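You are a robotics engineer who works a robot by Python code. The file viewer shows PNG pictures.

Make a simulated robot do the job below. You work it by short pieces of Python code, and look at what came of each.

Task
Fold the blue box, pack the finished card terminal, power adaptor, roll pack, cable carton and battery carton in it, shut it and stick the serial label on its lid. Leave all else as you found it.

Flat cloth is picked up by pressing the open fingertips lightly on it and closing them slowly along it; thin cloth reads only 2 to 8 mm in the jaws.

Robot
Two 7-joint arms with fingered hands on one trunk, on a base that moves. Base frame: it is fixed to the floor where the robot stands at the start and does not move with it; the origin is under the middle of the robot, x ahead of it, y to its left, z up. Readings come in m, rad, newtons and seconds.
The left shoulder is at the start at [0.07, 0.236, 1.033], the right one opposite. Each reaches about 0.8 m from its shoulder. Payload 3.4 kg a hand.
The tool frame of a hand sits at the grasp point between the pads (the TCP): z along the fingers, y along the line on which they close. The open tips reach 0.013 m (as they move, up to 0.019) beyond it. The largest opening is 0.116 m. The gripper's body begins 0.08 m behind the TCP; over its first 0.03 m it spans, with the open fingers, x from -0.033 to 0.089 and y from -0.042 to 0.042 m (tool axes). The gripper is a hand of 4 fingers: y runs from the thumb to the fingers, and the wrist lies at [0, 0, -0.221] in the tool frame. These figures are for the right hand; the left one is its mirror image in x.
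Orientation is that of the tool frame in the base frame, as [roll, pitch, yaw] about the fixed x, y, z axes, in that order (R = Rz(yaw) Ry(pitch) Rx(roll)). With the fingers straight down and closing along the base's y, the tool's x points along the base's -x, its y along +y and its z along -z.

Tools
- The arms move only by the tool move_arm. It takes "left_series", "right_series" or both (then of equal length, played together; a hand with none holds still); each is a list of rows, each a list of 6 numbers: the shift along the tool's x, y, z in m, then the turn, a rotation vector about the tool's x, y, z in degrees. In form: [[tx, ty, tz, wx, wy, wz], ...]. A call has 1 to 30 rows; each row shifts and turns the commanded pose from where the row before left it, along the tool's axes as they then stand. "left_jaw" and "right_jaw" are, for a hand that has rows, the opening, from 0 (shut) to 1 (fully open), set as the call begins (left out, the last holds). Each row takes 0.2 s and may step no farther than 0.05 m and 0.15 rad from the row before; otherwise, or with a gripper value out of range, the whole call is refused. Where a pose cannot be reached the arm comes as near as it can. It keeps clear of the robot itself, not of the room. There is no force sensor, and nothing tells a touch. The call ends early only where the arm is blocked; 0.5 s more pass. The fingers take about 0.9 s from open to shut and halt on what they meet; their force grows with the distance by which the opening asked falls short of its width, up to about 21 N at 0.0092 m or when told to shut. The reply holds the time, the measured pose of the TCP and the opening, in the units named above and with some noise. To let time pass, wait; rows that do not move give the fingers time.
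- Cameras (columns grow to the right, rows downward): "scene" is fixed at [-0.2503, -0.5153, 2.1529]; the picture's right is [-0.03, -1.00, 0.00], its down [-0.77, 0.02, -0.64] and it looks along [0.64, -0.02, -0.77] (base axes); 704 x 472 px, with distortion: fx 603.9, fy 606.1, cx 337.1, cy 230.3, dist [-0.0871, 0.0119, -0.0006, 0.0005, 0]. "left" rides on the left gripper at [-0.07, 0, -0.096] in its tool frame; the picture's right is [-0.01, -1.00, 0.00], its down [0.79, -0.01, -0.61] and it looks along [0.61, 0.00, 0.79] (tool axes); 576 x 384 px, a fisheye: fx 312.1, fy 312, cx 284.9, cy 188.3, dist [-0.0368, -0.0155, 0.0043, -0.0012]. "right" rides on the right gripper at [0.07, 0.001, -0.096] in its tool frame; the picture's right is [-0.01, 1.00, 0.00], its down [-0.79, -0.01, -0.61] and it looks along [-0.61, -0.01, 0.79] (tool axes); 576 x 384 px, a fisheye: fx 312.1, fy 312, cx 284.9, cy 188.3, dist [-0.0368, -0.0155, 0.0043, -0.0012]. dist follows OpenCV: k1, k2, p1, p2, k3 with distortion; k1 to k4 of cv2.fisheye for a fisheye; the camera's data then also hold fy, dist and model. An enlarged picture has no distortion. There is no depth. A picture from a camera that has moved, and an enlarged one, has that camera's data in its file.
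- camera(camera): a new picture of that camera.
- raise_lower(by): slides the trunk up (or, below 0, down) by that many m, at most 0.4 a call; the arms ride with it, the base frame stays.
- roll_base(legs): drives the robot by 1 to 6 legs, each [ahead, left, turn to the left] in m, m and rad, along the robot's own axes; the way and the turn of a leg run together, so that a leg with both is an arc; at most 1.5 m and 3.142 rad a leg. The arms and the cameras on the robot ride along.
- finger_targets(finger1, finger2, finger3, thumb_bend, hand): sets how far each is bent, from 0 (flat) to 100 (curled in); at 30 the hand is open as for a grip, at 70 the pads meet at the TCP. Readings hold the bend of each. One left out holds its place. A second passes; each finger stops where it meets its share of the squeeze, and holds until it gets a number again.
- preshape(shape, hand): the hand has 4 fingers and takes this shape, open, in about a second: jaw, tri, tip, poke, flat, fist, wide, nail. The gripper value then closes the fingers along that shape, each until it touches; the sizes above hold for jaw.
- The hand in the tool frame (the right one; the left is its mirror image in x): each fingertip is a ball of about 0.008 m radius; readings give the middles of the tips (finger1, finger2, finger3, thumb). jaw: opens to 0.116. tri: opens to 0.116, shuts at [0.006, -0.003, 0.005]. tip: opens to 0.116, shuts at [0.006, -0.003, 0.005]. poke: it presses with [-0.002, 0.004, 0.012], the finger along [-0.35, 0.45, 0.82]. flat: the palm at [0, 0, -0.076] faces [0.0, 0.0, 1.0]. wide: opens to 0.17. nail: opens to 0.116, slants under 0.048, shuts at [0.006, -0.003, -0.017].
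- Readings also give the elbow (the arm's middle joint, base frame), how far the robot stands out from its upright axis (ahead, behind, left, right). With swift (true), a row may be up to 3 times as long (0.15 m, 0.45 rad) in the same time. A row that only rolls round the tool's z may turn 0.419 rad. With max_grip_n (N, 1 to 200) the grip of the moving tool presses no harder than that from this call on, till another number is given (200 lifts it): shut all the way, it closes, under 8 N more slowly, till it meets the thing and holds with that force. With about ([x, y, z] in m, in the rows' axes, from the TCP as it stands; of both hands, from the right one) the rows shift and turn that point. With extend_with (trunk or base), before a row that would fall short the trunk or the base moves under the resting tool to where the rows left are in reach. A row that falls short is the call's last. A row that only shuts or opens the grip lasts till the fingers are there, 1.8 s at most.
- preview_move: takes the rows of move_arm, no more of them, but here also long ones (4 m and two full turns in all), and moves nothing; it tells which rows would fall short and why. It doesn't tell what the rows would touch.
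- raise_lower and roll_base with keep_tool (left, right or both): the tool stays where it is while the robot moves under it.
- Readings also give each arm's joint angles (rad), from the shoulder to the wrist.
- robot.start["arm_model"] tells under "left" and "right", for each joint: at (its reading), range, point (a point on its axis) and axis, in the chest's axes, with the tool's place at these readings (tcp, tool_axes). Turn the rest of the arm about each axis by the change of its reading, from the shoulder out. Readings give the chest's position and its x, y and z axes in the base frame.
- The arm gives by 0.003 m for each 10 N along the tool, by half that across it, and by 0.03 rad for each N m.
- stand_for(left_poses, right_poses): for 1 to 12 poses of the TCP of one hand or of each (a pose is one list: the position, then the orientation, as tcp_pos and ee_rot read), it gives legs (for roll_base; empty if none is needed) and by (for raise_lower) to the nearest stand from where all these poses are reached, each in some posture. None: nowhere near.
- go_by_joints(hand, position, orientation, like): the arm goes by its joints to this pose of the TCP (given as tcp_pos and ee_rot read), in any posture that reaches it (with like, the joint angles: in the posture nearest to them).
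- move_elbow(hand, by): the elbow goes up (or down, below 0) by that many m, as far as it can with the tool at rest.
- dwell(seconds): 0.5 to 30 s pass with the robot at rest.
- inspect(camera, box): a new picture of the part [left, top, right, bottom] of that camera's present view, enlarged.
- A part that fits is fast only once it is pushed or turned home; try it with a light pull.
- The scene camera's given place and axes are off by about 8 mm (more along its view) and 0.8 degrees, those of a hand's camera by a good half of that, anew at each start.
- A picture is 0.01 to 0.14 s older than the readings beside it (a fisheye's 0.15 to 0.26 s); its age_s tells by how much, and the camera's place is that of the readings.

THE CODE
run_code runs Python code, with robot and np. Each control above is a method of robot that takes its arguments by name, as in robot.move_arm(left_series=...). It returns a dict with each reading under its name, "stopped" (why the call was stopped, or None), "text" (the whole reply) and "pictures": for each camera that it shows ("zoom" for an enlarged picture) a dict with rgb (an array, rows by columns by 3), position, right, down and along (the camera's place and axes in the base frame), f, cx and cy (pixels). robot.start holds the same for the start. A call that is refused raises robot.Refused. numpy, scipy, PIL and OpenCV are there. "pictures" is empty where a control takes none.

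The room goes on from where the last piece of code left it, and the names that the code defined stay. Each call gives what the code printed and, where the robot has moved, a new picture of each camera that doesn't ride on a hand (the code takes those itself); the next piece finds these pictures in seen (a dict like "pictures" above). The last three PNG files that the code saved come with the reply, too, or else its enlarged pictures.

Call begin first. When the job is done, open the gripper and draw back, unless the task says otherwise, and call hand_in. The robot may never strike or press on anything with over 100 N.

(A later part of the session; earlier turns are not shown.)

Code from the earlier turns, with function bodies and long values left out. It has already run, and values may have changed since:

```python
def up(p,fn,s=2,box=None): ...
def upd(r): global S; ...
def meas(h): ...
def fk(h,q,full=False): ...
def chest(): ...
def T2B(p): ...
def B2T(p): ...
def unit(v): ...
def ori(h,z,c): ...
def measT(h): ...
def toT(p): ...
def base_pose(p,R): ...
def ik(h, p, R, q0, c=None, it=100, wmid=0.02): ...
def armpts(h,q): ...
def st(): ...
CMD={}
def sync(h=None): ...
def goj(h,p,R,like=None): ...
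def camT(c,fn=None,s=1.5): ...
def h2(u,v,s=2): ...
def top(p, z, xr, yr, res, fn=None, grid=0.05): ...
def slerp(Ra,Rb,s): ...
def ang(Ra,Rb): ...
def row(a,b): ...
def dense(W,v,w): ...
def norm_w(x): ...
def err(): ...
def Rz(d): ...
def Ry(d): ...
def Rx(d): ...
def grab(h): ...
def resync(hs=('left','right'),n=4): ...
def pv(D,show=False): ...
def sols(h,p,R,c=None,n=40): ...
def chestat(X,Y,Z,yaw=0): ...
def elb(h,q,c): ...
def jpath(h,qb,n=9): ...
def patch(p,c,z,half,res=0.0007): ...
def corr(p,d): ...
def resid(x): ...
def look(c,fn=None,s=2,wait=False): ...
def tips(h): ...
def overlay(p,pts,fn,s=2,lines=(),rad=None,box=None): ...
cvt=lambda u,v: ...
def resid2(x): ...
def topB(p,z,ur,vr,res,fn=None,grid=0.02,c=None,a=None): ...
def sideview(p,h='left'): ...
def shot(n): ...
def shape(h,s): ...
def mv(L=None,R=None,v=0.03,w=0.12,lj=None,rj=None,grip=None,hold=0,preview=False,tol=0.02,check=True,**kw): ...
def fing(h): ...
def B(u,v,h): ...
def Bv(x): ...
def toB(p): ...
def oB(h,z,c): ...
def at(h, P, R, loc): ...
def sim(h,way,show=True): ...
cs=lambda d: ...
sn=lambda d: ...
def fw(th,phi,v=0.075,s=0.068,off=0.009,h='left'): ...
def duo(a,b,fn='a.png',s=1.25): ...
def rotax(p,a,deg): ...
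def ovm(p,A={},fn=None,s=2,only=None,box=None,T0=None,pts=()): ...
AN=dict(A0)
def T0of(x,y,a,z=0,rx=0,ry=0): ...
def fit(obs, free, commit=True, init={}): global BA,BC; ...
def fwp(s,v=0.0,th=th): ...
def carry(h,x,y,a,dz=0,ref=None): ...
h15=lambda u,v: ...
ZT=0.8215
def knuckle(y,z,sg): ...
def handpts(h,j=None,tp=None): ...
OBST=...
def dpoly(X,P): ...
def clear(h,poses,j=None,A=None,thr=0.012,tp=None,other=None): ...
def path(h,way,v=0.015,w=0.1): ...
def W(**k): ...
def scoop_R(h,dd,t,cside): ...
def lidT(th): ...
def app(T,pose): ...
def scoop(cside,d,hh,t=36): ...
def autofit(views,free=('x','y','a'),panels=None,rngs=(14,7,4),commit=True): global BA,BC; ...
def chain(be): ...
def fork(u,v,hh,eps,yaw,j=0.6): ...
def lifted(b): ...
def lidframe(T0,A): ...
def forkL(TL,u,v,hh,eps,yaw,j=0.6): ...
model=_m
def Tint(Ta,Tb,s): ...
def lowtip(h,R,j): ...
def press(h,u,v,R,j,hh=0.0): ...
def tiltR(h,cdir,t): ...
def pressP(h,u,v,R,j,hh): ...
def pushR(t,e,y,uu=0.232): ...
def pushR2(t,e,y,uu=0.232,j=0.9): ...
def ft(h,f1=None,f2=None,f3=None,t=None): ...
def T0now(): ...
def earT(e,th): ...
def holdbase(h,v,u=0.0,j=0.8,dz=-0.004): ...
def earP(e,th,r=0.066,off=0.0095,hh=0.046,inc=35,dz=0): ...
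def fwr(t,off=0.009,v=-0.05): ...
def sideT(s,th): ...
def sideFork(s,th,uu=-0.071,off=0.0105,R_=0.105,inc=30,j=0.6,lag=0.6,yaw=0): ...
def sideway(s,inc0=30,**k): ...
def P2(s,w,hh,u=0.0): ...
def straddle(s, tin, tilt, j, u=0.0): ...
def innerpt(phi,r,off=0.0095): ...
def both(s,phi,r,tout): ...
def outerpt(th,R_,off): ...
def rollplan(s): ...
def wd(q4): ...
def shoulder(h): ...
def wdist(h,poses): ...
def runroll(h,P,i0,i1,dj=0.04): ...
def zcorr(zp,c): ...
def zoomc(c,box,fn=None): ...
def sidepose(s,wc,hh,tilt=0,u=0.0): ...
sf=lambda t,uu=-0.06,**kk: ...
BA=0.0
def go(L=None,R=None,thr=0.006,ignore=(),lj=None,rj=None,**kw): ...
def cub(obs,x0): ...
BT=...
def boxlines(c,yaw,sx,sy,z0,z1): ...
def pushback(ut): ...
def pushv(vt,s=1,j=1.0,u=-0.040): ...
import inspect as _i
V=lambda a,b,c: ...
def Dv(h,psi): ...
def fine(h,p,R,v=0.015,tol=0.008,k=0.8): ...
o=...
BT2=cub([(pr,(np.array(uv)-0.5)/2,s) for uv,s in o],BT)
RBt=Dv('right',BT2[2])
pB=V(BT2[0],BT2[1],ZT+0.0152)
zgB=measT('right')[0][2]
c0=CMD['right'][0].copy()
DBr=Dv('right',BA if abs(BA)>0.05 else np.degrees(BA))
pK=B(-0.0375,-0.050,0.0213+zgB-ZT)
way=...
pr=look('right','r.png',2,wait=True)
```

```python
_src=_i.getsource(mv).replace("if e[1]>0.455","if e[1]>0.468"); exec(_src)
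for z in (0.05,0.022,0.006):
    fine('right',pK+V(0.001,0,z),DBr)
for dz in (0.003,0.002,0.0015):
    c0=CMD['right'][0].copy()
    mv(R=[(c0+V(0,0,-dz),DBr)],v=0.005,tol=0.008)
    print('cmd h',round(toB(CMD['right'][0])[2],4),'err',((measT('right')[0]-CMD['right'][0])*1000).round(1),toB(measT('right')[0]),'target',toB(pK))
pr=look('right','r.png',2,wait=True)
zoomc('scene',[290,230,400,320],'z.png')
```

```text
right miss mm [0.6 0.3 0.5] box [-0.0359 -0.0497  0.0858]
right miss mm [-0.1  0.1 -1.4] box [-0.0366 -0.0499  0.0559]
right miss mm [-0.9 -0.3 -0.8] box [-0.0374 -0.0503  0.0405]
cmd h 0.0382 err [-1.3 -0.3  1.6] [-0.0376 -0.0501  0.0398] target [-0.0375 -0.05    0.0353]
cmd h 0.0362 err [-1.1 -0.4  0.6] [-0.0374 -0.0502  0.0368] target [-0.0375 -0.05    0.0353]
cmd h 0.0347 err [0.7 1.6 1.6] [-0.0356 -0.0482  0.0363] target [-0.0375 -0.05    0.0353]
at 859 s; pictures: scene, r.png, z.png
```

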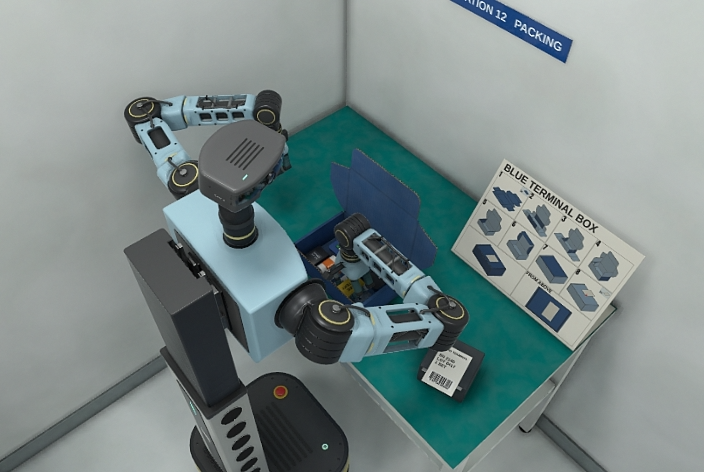

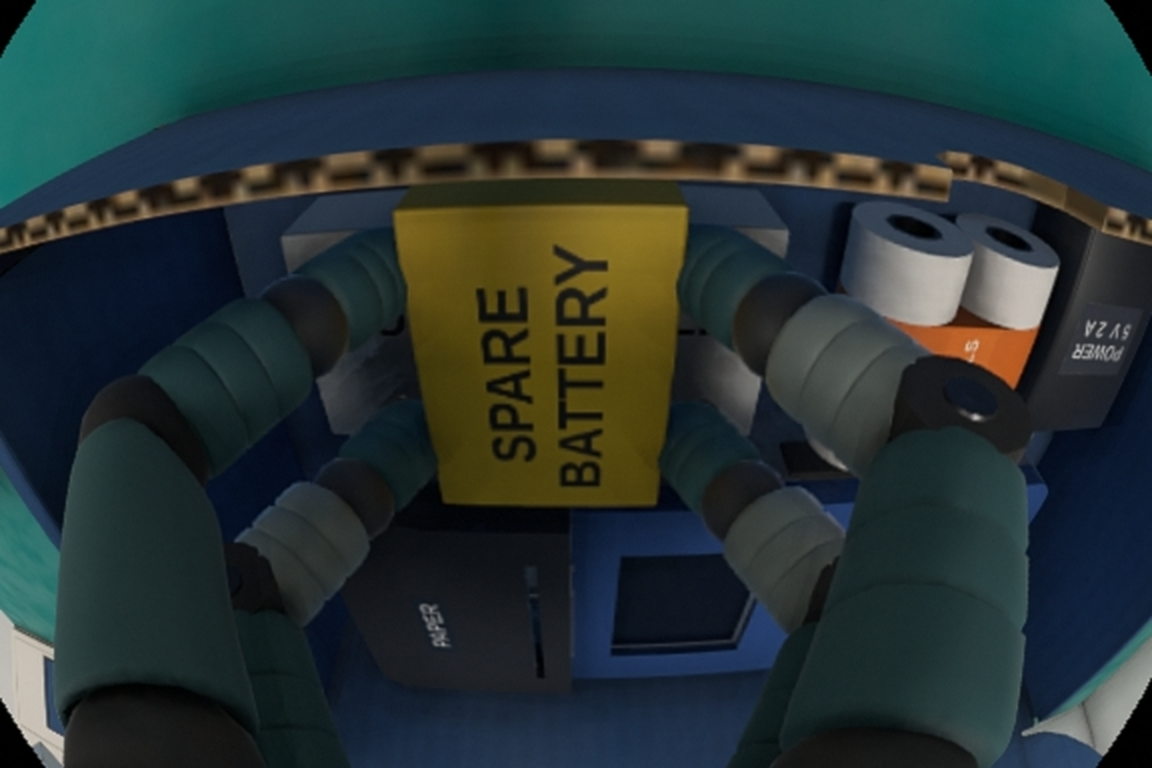

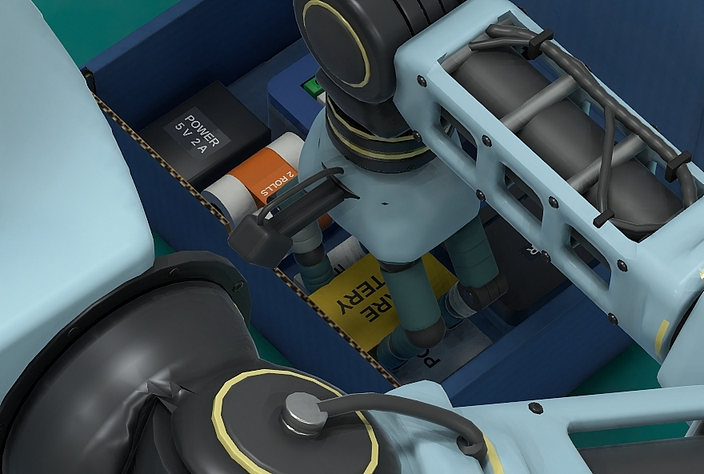

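```python
c0=CMD['right'][0].copy()
mv(R=[(c0+V(0,0,-0.0005),DBr)],v=0.005,tol=0.008)
mv(rj=0.52,hold=4)
mv(R=[(c0+V(0,0,0.025),DBr)],v=0.008,tol=0.008)
mv(R=[(c0+V(0,0,0.07),DBr),(c0+V(-0.005,0.01,0.125),DBr)],v=0.02,tol=0.01)
mv(rj=1.0,hold=4)
pr=look('right','r.png',2,wait=True)
zoomc('scene',[290,230,400,320],'z.png')
```

```text
at 866 s; pictures: scene, r.png, z.png
```

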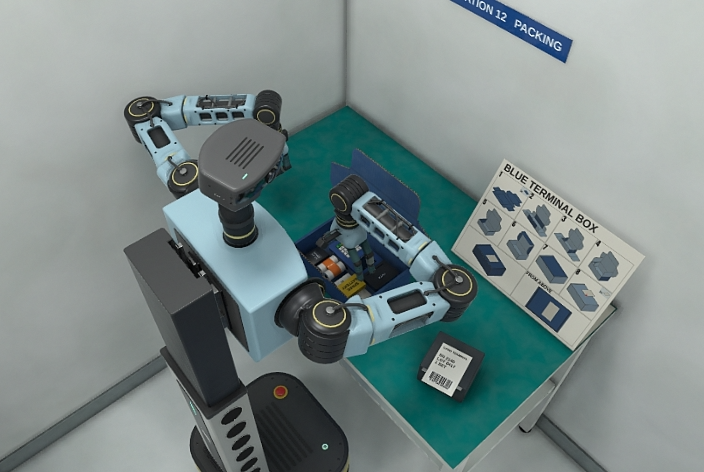

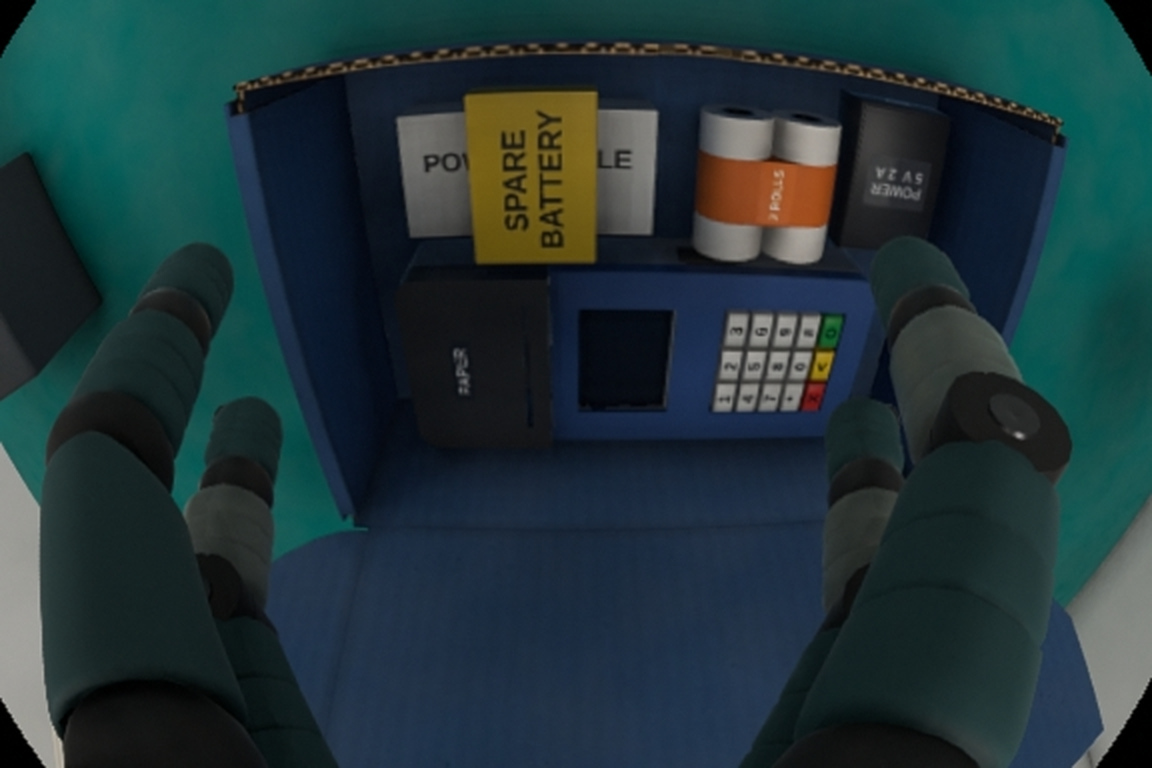

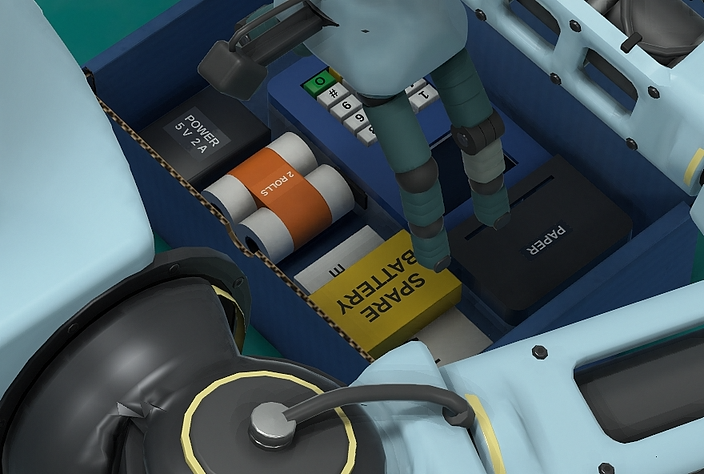

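```python
OBST['batIn']=(tuple(B(-0.069,-0.073,0.02)),tuple(B(-0.003,-0.027,0.038)))
go(R=[(V(0.15,-0.2,1.0),DBr),(V(0.19,-0.33,1.04),DBr)],v=0.035,rj=0.0)
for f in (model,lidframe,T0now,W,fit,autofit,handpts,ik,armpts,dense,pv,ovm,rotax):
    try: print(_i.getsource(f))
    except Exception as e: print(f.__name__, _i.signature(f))
```

```text
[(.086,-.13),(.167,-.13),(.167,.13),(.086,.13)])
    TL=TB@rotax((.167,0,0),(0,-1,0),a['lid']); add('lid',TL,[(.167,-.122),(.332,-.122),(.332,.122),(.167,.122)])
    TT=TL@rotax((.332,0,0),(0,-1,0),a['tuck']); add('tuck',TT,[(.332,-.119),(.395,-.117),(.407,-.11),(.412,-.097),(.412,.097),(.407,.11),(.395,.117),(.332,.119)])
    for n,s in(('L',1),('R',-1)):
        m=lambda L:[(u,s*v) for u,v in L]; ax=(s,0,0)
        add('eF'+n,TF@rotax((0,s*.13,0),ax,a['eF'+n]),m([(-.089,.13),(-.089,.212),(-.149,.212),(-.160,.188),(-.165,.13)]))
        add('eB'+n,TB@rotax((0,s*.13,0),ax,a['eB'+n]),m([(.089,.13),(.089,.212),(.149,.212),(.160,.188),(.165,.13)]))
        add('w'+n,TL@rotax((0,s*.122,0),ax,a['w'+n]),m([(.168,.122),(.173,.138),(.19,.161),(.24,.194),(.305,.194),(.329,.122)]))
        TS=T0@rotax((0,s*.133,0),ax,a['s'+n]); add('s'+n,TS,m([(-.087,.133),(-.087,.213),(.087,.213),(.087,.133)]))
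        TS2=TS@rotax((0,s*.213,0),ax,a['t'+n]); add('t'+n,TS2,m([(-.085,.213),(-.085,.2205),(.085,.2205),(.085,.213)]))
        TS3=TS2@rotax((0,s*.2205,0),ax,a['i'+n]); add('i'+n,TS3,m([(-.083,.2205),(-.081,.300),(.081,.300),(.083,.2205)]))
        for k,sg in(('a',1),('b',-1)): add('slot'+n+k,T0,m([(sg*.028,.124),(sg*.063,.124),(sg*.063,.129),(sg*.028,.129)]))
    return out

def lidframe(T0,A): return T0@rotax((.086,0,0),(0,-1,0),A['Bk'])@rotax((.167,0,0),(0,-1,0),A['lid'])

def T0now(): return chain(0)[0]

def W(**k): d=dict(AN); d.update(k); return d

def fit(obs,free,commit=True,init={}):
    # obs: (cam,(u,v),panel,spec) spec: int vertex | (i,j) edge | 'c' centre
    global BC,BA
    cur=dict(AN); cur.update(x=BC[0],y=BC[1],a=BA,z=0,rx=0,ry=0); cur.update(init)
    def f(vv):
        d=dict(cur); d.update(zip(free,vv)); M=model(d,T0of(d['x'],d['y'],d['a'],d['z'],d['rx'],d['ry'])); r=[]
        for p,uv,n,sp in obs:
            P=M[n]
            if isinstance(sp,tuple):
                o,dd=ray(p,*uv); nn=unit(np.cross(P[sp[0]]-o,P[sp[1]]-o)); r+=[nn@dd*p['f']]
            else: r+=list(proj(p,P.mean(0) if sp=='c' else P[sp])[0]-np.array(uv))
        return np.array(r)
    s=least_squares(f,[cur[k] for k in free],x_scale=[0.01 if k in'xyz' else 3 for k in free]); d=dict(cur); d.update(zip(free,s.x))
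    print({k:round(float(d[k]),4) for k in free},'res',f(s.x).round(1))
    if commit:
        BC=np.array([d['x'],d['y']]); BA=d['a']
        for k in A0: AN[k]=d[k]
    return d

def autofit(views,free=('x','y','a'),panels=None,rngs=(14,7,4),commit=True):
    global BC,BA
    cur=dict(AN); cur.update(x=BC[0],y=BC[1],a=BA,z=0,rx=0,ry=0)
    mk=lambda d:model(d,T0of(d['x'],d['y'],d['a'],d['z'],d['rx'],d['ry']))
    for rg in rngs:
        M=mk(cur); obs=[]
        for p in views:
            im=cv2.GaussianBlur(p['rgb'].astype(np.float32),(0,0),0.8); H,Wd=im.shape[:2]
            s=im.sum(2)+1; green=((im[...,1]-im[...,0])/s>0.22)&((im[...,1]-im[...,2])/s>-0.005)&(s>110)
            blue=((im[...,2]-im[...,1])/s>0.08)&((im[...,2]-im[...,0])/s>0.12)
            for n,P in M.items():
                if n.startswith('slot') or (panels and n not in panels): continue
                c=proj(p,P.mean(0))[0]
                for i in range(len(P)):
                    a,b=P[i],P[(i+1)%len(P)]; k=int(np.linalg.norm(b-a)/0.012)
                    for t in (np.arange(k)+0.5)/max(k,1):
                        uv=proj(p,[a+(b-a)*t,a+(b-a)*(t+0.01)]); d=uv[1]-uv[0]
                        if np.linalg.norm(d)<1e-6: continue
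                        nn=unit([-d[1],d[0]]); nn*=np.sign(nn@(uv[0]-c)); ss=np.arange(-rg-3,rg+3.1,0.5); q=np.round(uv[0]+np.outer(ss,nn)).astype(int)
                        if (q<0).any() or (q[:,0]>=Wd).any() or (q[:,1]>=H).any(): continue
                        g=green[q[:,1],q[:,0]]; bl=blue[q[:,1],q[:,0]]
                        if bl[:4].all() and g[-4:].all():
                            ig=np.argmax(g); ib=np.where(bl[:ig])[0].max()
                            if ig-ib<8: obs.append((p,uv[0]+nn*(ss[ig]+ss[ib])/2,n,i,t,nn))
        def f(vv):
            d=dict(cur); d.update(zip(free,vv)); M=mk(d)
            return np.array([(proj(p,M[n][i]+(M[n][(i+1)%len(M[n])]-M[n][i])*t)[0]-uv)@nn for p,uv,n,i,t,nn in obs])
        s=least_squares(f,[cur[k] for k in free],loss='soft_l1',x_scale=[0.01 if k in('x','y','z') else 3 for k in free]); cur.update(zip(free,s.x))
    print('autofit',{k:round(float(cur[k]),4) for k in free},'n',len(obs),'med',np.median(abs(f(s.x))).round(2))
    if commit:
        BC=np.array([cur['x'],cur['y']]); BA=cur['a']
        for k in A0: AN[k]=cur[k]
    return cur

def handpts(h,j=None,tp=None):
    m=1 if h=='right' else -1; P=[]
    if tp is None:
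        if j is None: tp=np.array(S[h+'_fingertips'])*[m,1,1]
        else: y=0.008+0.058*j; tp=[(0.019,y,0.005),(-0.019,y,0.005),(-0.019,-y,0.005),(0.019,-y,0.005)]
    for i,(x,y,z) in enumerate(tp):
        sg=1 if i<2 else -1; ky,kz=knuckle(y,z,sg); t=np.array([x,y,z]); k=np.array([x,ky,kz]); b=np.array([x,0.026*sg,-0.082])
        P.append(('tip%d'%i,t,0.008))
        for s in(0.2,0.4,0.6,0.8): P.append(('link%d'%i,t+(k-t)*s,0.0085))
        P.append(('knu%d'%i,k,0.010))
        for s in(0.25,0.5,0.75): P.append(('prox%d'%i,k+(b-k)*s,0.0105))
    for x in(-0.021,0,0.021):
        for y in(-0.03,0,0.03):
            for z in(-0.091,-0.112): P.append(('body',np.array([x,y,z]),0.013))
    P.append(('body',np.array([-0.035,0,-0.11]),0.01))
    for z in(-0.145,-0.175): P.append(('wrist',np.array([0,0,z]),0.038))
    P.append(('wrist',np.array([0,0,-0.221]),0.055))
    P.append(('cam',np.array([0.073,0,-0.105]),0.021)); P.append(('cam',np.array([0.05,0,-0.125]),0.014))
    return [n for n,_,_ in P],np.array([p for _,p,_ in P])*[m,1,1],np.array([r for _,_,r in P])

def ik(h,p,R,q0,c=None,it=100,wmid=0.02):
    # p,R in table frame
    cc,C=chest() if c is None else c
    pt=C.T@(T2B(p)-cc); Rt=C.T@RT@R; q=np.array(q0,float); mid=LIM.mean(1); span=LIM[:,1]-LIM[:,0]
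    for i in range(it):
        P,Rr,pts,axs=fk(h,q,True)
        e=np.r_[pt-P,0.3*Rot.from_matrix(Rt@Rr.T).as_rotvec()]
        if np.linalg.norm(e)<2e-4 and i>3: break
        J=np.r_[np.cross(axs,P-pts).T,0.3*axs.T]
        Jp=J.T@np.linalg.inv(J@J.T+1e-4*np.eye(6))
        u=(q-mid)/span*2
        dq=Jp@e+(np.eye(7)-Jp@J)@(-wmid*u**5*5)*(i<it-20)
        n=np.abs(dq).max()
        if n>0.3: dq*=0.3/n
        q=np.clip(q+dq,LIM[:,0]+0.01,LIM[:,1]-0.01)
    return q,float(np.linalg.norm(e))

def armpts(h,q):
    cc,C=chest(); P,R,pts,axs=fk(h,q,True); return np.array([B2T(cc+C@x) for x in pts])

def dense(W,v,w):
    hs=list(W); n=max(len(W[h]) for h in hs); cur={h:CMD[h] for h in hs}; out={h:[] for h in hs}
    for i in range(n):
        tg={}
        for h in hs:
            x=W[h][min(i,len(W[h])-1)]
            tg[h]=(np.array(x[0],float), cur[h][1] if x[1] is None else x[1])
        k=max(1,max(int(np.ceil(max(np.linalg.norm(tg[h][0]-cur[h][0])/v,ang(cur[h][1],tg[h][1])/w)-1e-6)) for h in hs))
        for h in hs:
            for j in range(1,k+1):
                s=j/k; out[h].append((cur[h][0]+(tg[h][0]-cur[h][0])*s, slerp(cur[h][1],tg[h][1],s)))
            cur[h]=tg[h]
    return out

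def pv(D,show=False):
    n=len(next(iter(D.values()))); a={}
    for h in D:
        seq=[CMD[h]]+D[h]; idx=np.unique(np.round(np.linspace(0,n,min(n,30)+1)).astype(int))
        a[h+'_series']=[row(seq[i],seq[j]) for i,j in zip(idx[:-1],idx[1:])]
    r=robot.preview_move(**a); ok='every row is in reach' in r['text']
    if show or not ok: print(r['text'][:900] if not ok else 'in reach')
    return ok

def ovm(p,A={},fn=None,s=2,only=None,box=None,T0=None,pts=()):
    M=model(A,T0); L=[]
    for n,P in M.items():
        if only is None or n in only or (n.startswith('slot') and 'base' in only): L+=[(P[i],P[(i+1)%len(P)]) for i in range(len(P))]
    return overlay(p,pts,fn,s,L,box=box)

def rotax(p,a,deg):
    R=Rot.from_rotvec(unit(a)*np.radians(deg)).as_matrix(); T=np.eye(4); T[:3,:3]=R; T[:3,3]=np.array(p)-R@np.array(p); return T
at 869 s; pictures: scene
```

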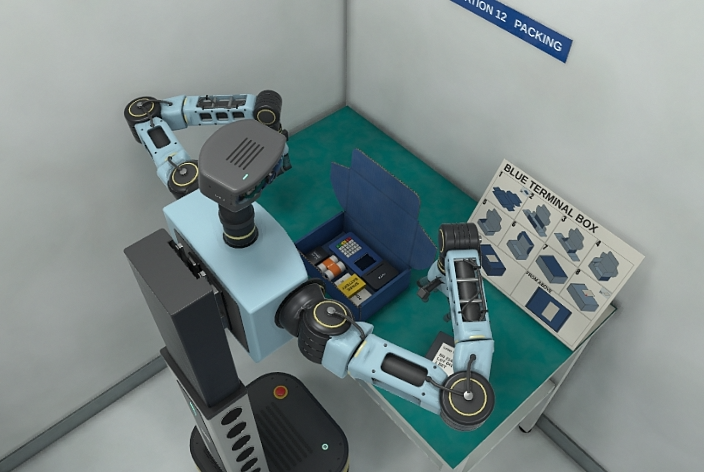

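```python
r=upd(robot.raise_lower(by=0.12)); sync(); st()
ps=look('scene')
ovm(ps,AN,'s.png',4,box=(280,130,460,330)) 
def TLf(A=None): return lidframe(T0now(),AN if A is None else A)
def TTf(A): return TLf(A)@rotax((.332,0,0),(0,-1,0),A['tuck'])
def TWf(A,s): return TLf(A)@rotax((0,s*.122,0),(s,0,0),A['wL' if s>0 else 'wR'])
def pt(T,x): return T[:3,:3]@np.array(x,float)+T[:3,3]
def dr(T,x): return T[:3,:3]@np.array(x,float)
TL=TLf()
print(toB(pt(TL,(0.332,0,0))),dr(TL,(0,0,1)))
for cam_s in (1,-1):
  for tl in (0,20):
    RH=ori('left',dr(TL,(-sn(tl),-cs(tl),0)),dr(TL,(cam_s,0,0)))
    pH,_=at('left',pt(TL,(0.167+0.120,0.131,-0.001)),RH,(0,0,0.005))
    way=[(V(0.2,0.3,1.1),ori('left',V(0,-0.7,-0.7),V(-1,0,0))),(pH-RH[:,2]*0.11,RH),(pH,RH)]
    print(cam_s,tl,wdist('left',path('left',way))); sim('left',way); clear('left',path('left',way),j=0.3)
```

```text
left p [0.1711 0.272  1.1193] z [-0.     0.002 -1.   ] c [-1.    -0.002 -0.   ] gap 0.0 jaw q [ 1.82  1.59 -1.73  2.31  1.63 -1.64 -0.82] elb [-0.07  0.46  1.32]
right p [ 0.19   -0.3295  1.1584] z [-0.005  0.001 -1.   ] c [-1.    -0.007  0.005] gap 0.0 jaw q [ 1.4   1.29 -1.16  2.22  1.69 -1.79 -0.66] elb [-0.01 -0.55  1.31]
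chest [-0.1735 -0.0514  1.3152] t 872.4
[0.1025 0.     0.2444] [-0.9965 -0.0044  0.0829]
1 0 (np.float64(0.298), np.float64(0.549))
left q [ 0.35  0.74 -0.55  1.22  2.46 -1.42 -0.2 ] err 0.0001 elb [-0.    0.36  1.12] wrist [0.28 0.34 1.02] maxY 0.464
left near: {}
1 20 (np.float64(0.298), np.float64(0.495))
left q [ 0.68  1.04 -1.02  1.46  2.49 -1.14 -0.08] err 0.0 elb [0.02 0.41 1.2 ] wrist [0.29 0.32 1.1 ] maxY 0.46
left near: {}
-1 0 (np.float64(0.298), np.float64(0.549))
left q [ 0.27  0.21  0.26  1.22  1.68 -1.86 -2.99] err 0.0794 elb [-0.    0.25  1.07] wrist [0.29 0.34 1.02] maxY 0.464
left near: {}
-1 20 (np.float64(0.298), np.float64(0.495))
left q [ 0.25  0.55 -0.11  1.47  1.78 -1.58 -2.95] err 0.0058 elb [-0.01  0.32  1.09] wrist [0.29 0.32 1.1 ] maxY 0.46
left near: {}
at 872 s; pictures: scene, s.png
```

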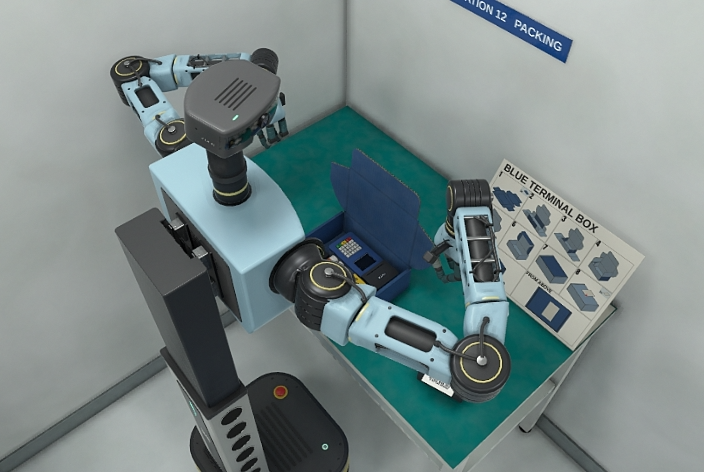

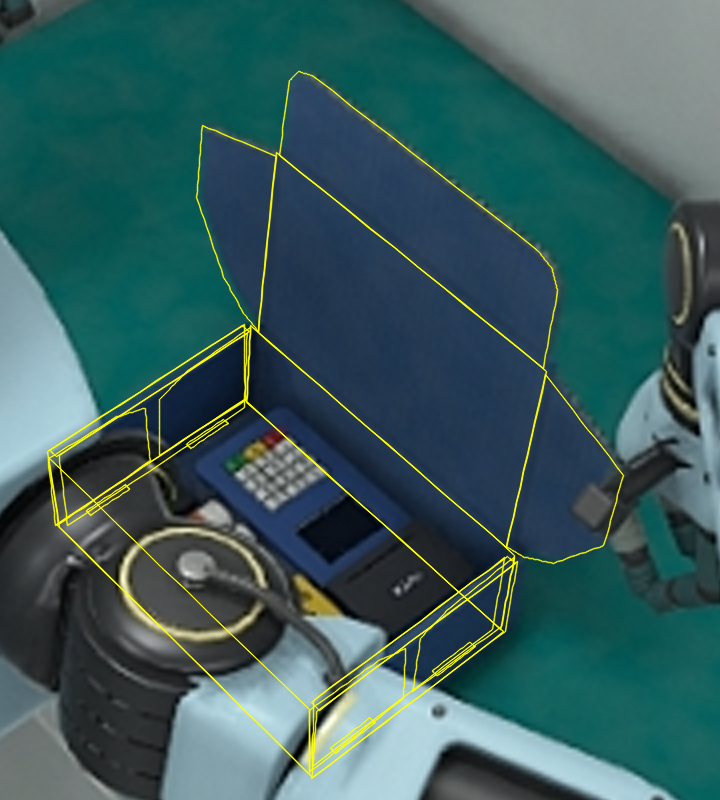

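```python
tl=15
RH=ori('left',dr(TL,(-sn(tl),-cs(tl),0)),dr(TL,(1,0,0)))
pH,_=at('left',pt(TL,(0.167+0.120,0.131,-0.001)),RH,(0,0,0.005))
way=[(V(0.21,0.29,1.1),ori('left',V(0,-0.6,-0.8),V(-1,0,0))),(pH-RH[:,2]*0.10,RH)]
print(wdist('left',path('left',way))); sim('left',way)
go(L=way,lj=0.35,v=0.03); err(); st()
pl=look('left',wait=True); ovm(pl,AN,'l.png',2,only=('lid','wL','wR','tuck','sL','Bk'))
def flapP(A,d=0.064,v=-0.05,pitch=None):
    ph=A['tuck']-5+(A['lid']-AN0['lid'])
    if pitch is None: pitch=np.interp(ph,[-5,40,110,130],[-16,-8,32,50])
    R=oB('right',V(sn(pitch),0,-cs(pitch)),V(-1,0,0))
    return at('right',pt(TTf(A),(0.332+d,v,-0.010)),R,(0.019,0,0.004))
AN0=dict(AN)
As=[W(tuck=a) for a in range(-10,121,10)]
PP=[flapP(a) for a in As]
way=[(V(0.33,-0.30,1.2),DBr),(PP[0][0]+V(0.012,0,0.06),PP[0][1])]+PP
print(wdist('right',path('right',way))); q=sim('right',way[:3]); q=sim('right',way)
clear('right',PP[1:],j=0,A=As[1:],other=(pH,RH,0.0),thr=0.02)
```

```text
(np.float64(0.299), np.float64(0.504))
left q [ 0.79  1.14 -1.14  1.23  2.72 -1.42 -0.27] err 0.0 elb [0.01 0.42 1.22] wrist [0.29 0.42 1.11] maxY 0.46
left err mm [ 0.8 -0.5  1.2] deg [ 0.02 -0.18 -0.22]
right err mm [-0.7  0.9  2. ] deg [0. 0. 0.]
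left p [0.2886 0.2104 1.0517] z [-0.02  -0.966 -0.258] c [ 0.077 -0.259  0.963] gap 0.0406 jaw q [ 1.04  1.17 -1.51  1.24  2.88 -1.39 -0.36] elb [0.02 0.42 1.25]
right p [ 0.1893 -0.3285  1.1604] z [-0.005  0.001 -1.   ] c [-1.    -0.007  0.005] gap 0.0 jaw q [ 1.4   1.29 -1.15  2.23  1.69 -1.8  -0.66] elb [-0.01 -0.55  1.31]
chest [-0.1741 -0.0521  1.3145] t 877.7
(np.float64(0.316), np.float64(0.568))
right q [ 1.65  0.01 -1.63  0.83  1.87 -1.77 -0.76] err 0.0001 elb [ 0.16 -0.27  1.33] wrist [ 0.4  -0.07  1.34] maxY -0.071
right q [ 1.72  0.33 -1.93  2.19  0.89 -1.45  0.4 ] err 0.0001 elb [ 0.15 -0.36  1.35] wrist [ 0.11 -0.07  1.24] maxY -0.071
right near: {'tuck': (-0.0002, 'tip3', 10)}
at 878 s; pictures: scene, l.png
```

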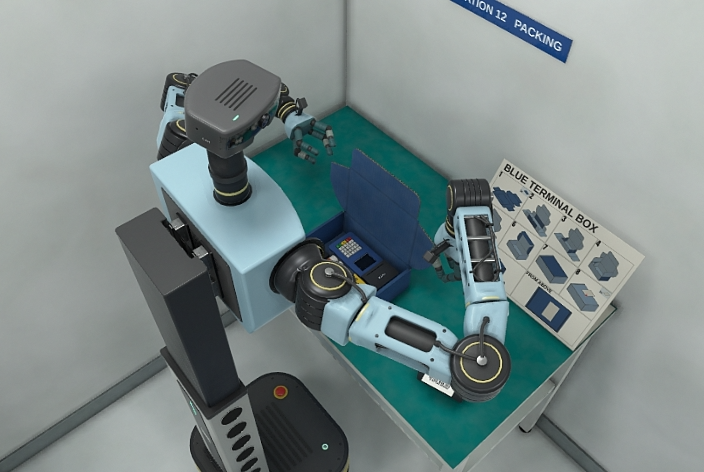

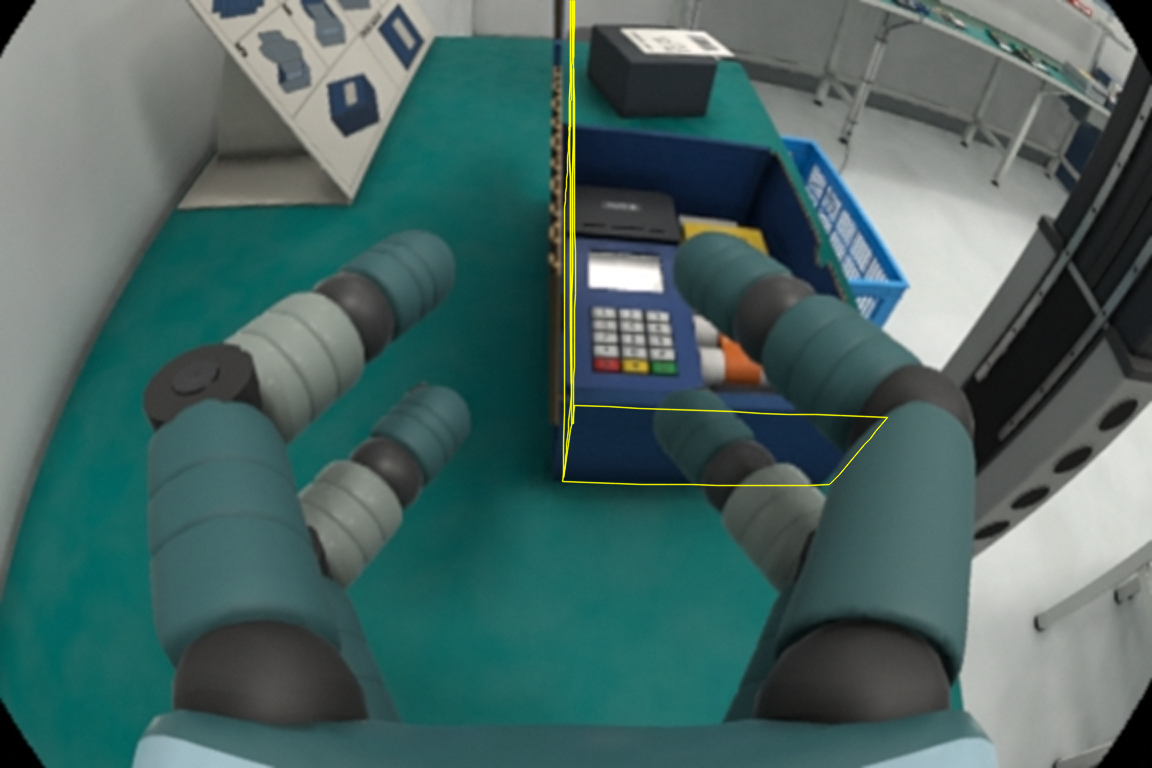

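```python
pH2=pH+V(0.0015,0,0)
mv(L=[(pH2-RH[:,2]*0.05,RH)],v=0.02,tol=0.008); err()
fine('left',pH2,RH,v=0.012)
pl=look('left','l0.png',2,wait=True)
mv(lj=0.0,grip=200,hold=5); fing('left'); err(); st()
pl=look('left','l.png',2,wait=True)
zoomc('scene',[280,100,460,300],'z.png')
```

```text
left err mm [-0.6 -0.7 -2.1] deg [ 0.03 -0.19 -0.05]
right err mm [-0.6  0.6  1.9] deg [ 0.11  0.   -0.  ]
left miss mm [ 1.2 -2.6  2.5] box [0.1025 0.1332 0.2032]
left tcp [0.2888 0.1114 1.0271] gap 0.0006 bend [71.0, 71.0, 71.0, 72.0] tips [ 0.0074  0.0034  0.0071  0.0042 -0.0058  0.0039 -0.0057  0.0032]
left err mm [ 0.7 -3.4  0.6] deg [ 0.1  -0.24 -0.34]
right err mm [-2.2 -0.2 -0.2] deg [ 0.11  0.   -0.  ]
left p [0.2888 0.1114 1.0271] z [-0.022 -0.965 -0.26 ] c [ 0.076 -0.261  0.962] gap 0.0006 jaw q [ 0.71  1.03 -1.1   1.41  2.63 -1.16 -0.2 ] elb [0.02 0.4  1.2 ]
right p [ 0.1878 -0.3297  1.1582] z [-0.005  0.003 -1.   ] c [-1.    -0.007  0.005] gap 0.0 jaw q [ 1.4   1.29 -1.15  2.23  1.69 -1.8  -0.66] elb [-0.02 -0.55  1.31]
chest [-0.1733 -0.0532  1.315 ] t 884.3
at 885 s; pictures: scene, l0.png, l.png, z.png
```

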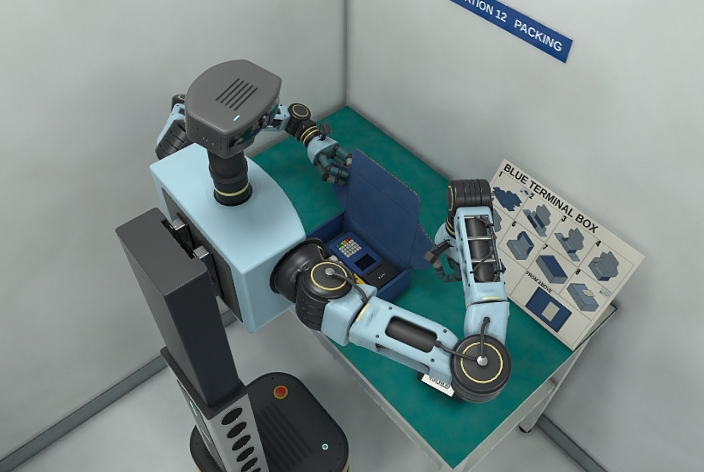

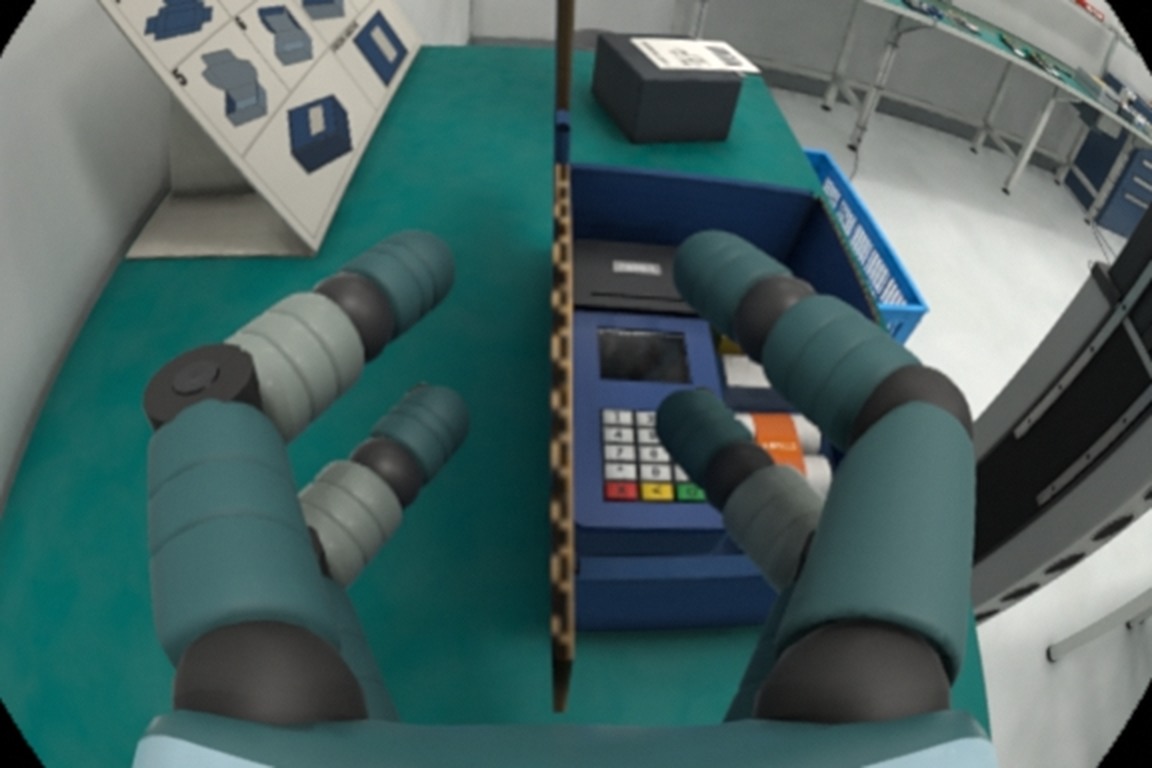

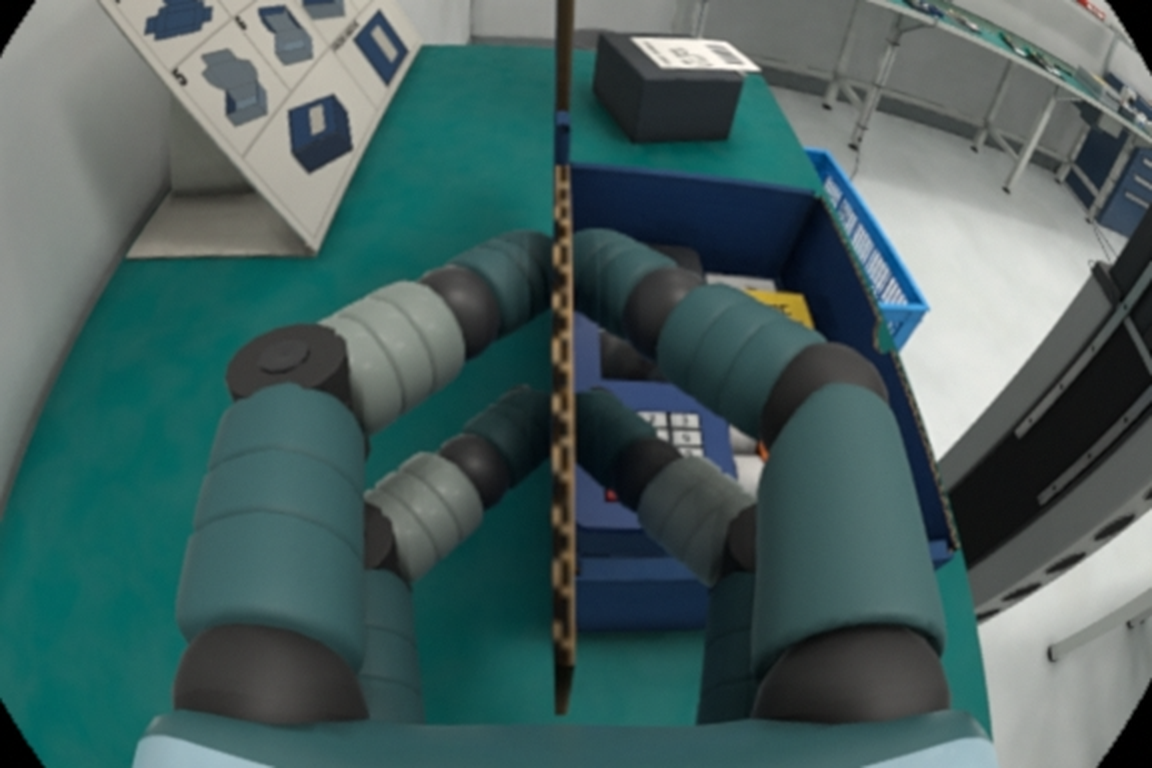

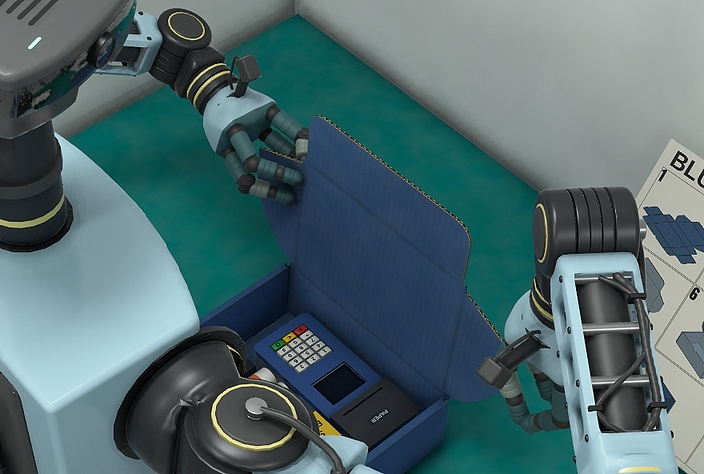

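```python
AN['lid']=AN['lid']-0.5; AN0=dict(AN)
P0=flapP(W(tuck=-12))
way=[(V(0.33,-0.30,1.2),DBr),(V(0.35,-0.16,1.2),P0[1]),(P0[0]+V(0.008,0,0.05),P0[1]),P0]
print(wdist('right',path('right',way))); sim('right',way)
go(R=way,v=0.03,tol=0.012); err()
zoomc('scene',[280,100,460,300],'z0.png')
mv(R=[flapP(W(tuck=a)) for a in (-5,5,15,25,35,45)],v=0.008,w=0.06,tol=0.01); err(); fing('left')
pz=zoomc('scene',[280,100,460,300]); ovm(pz,W(tuck=45),'z.png',1,only=('lid','tuck','wL','wR'))
pl=look('left','l.png',2,wait=True)
```

```text
(np.float64(0.325), np.float64(0.566))
right q [ 1.65 -0.01 -1.64  0.79  1.87 -1.77 -0.78] err 0.0001 elb [ 0.16 -0.26  1.33] wrist [ 0.4  -0.07  1.34] maxY -0.071
left err mm [ 0.4 -1.4  0.5] deg [ 0.09 -0.22 -0.17]
right err mm [-1.   0.8  2. ] deg [-0.14 -0.07 -0.27]
left err mm [-1.8 -1.6 -0.3] deg [-0.11 -0.57 -0.49]
right err mm [-2.7  2.   3.2] deg [ 0.09 -0.04 -0.27]
left tcp [0.2863 0.1132 1.0262] gap 0.0012 bend [71.0, 71.0, 71.0, 72.0] tips [ 0.0052  0.0035  0.0071  0.0042 -0.0064  0.0037 -0.0069  0.0039]
at 892 s; pictures: scene, z0.png, z.png, l.png
```

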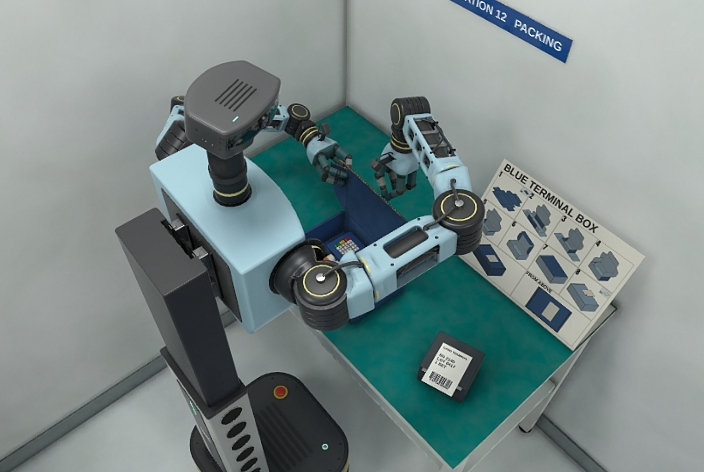

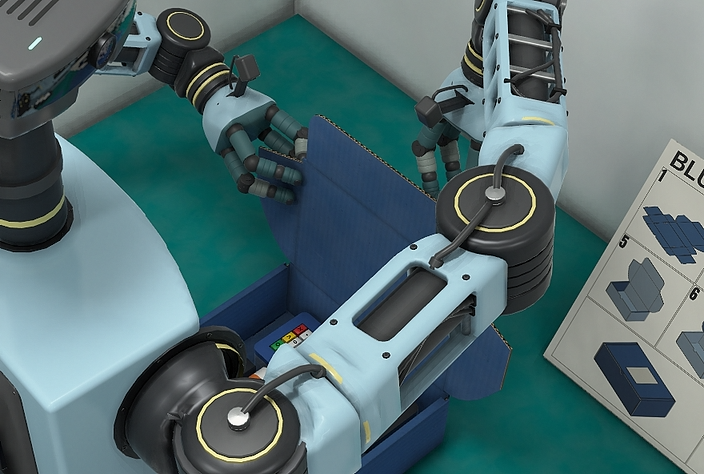

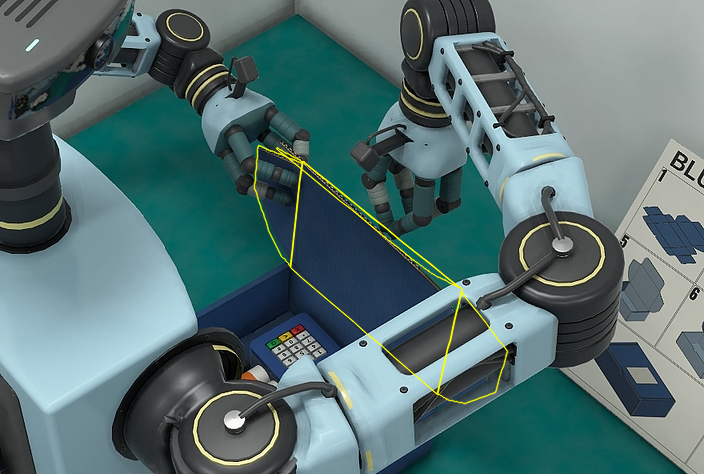

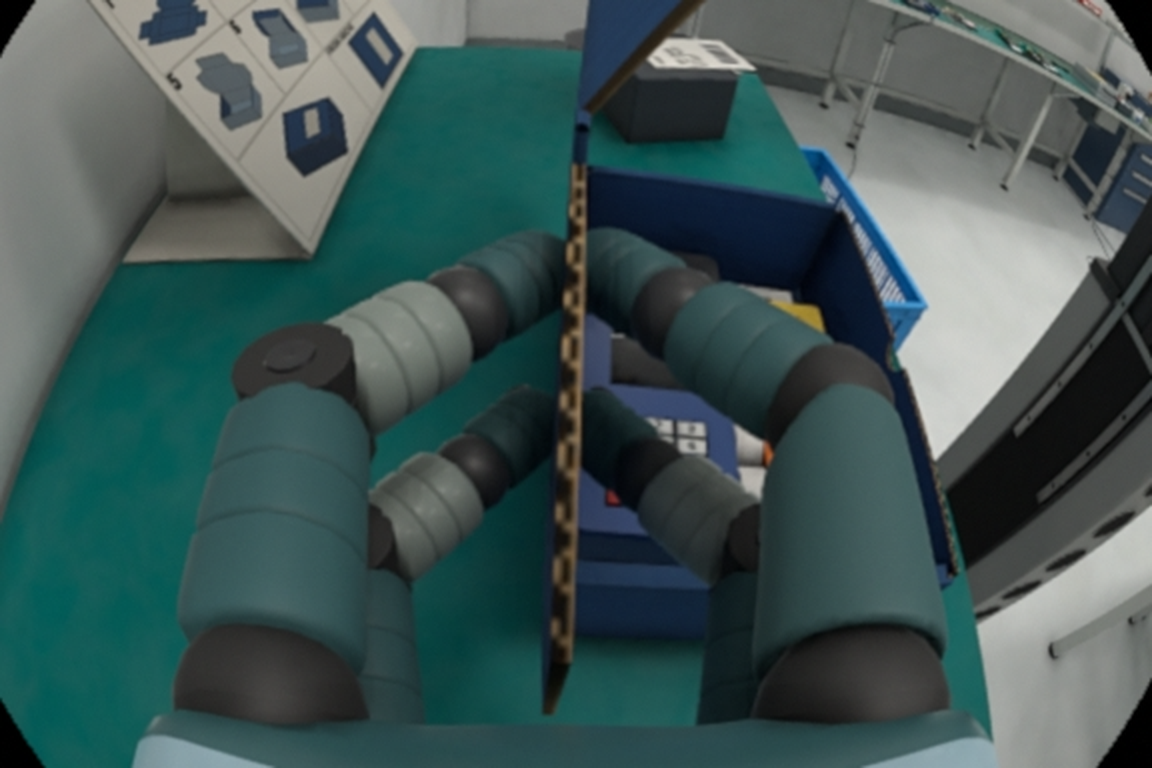

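```python
mv(R=[flapP(W(tuck=a)) for a in (55,65,75,85,95,102,108)],v=0.008,w=0.06,tol=0.01); err(); fing('left')
pz=zoomc('scene',[280,100,460,300]); ovm(pz,W(tuck=108),'z.png',1,only=('lid','tuck','wL','wR','Bk','sL'))
pl=look('left',wait=True); ovm(pl,W(tuck=108),'l.png',2,only=('lid','tuck','sR','F'))
```

```text
left err mm [ 0.1 -2.   1.3] deg [ 0.01 -0.36 -0.3 ]
right err mm [-2.9  1.6  2.9] deg [ 0.18 -0.13 -0.05]
left tcp [0.2882 0.1129 1.0278] gap 0.0012 bend [71.0, 71.0, 71.0, 72.0] tips [ 0.0051  0.004   0.0071  0.0042 -0.0064  0.0037 -0.0069  0.0039]
at 896 s; pictures: scene, z.png, l.png
```

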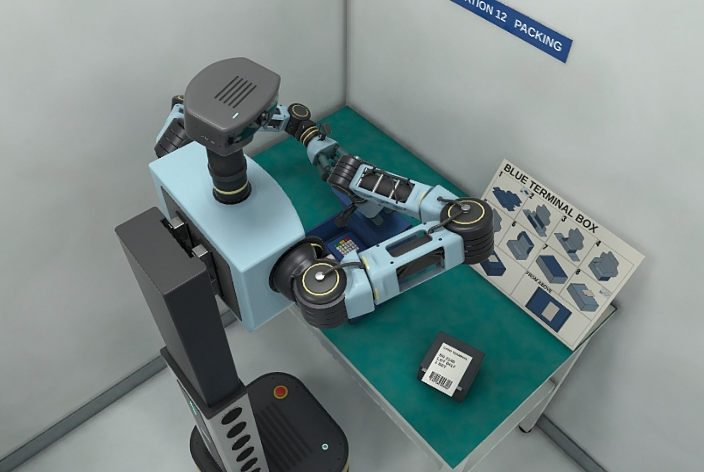

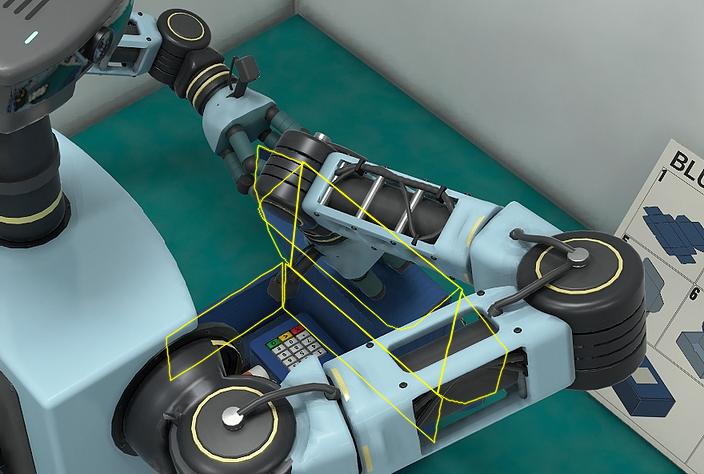

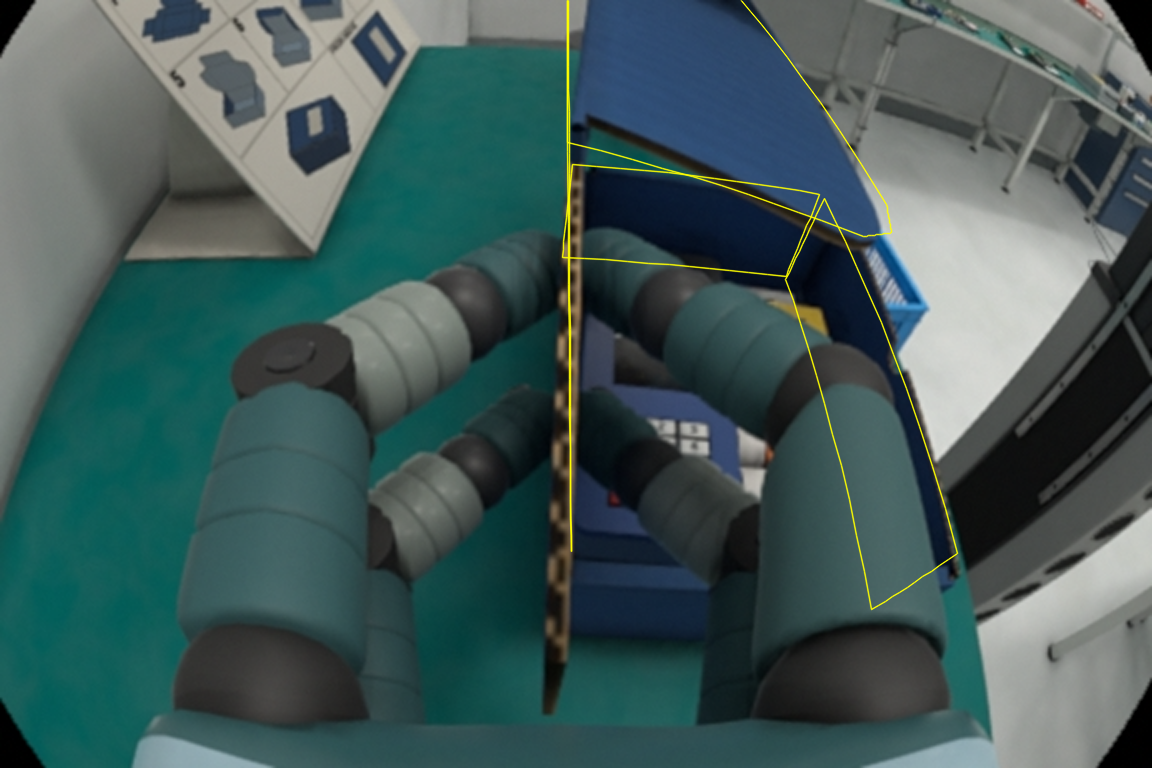

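```python
mv(R=[flapP(W(tuck=a)) for a in (95,80,65,50)],v=0.012,w=0.08,tol=0.01)
c0,R0=CMD['right']
mv(R=[(c0+V(0,0,0.04),R0)],v=0.02)
way=[(V(0.27,-0.25,1.19),DBr),(V(0.27,-0.36,1.12),DBr)]
print(wdist('right',path('right',way)))
mv(R=way,v=0.03)
pz=zoomc('scene',[280,100,460,340]); ovm(pz,W(tuck=72),'z.png',2,only=('lid','tuck','wL','wR','Bk','sL','sR','F'))
pl=look('left','l.png',2,wait=True)
```

```text
(np.float64(0.384), np.float64(0.453))
at 903 s; pictures: scene, z.png, l.png
```

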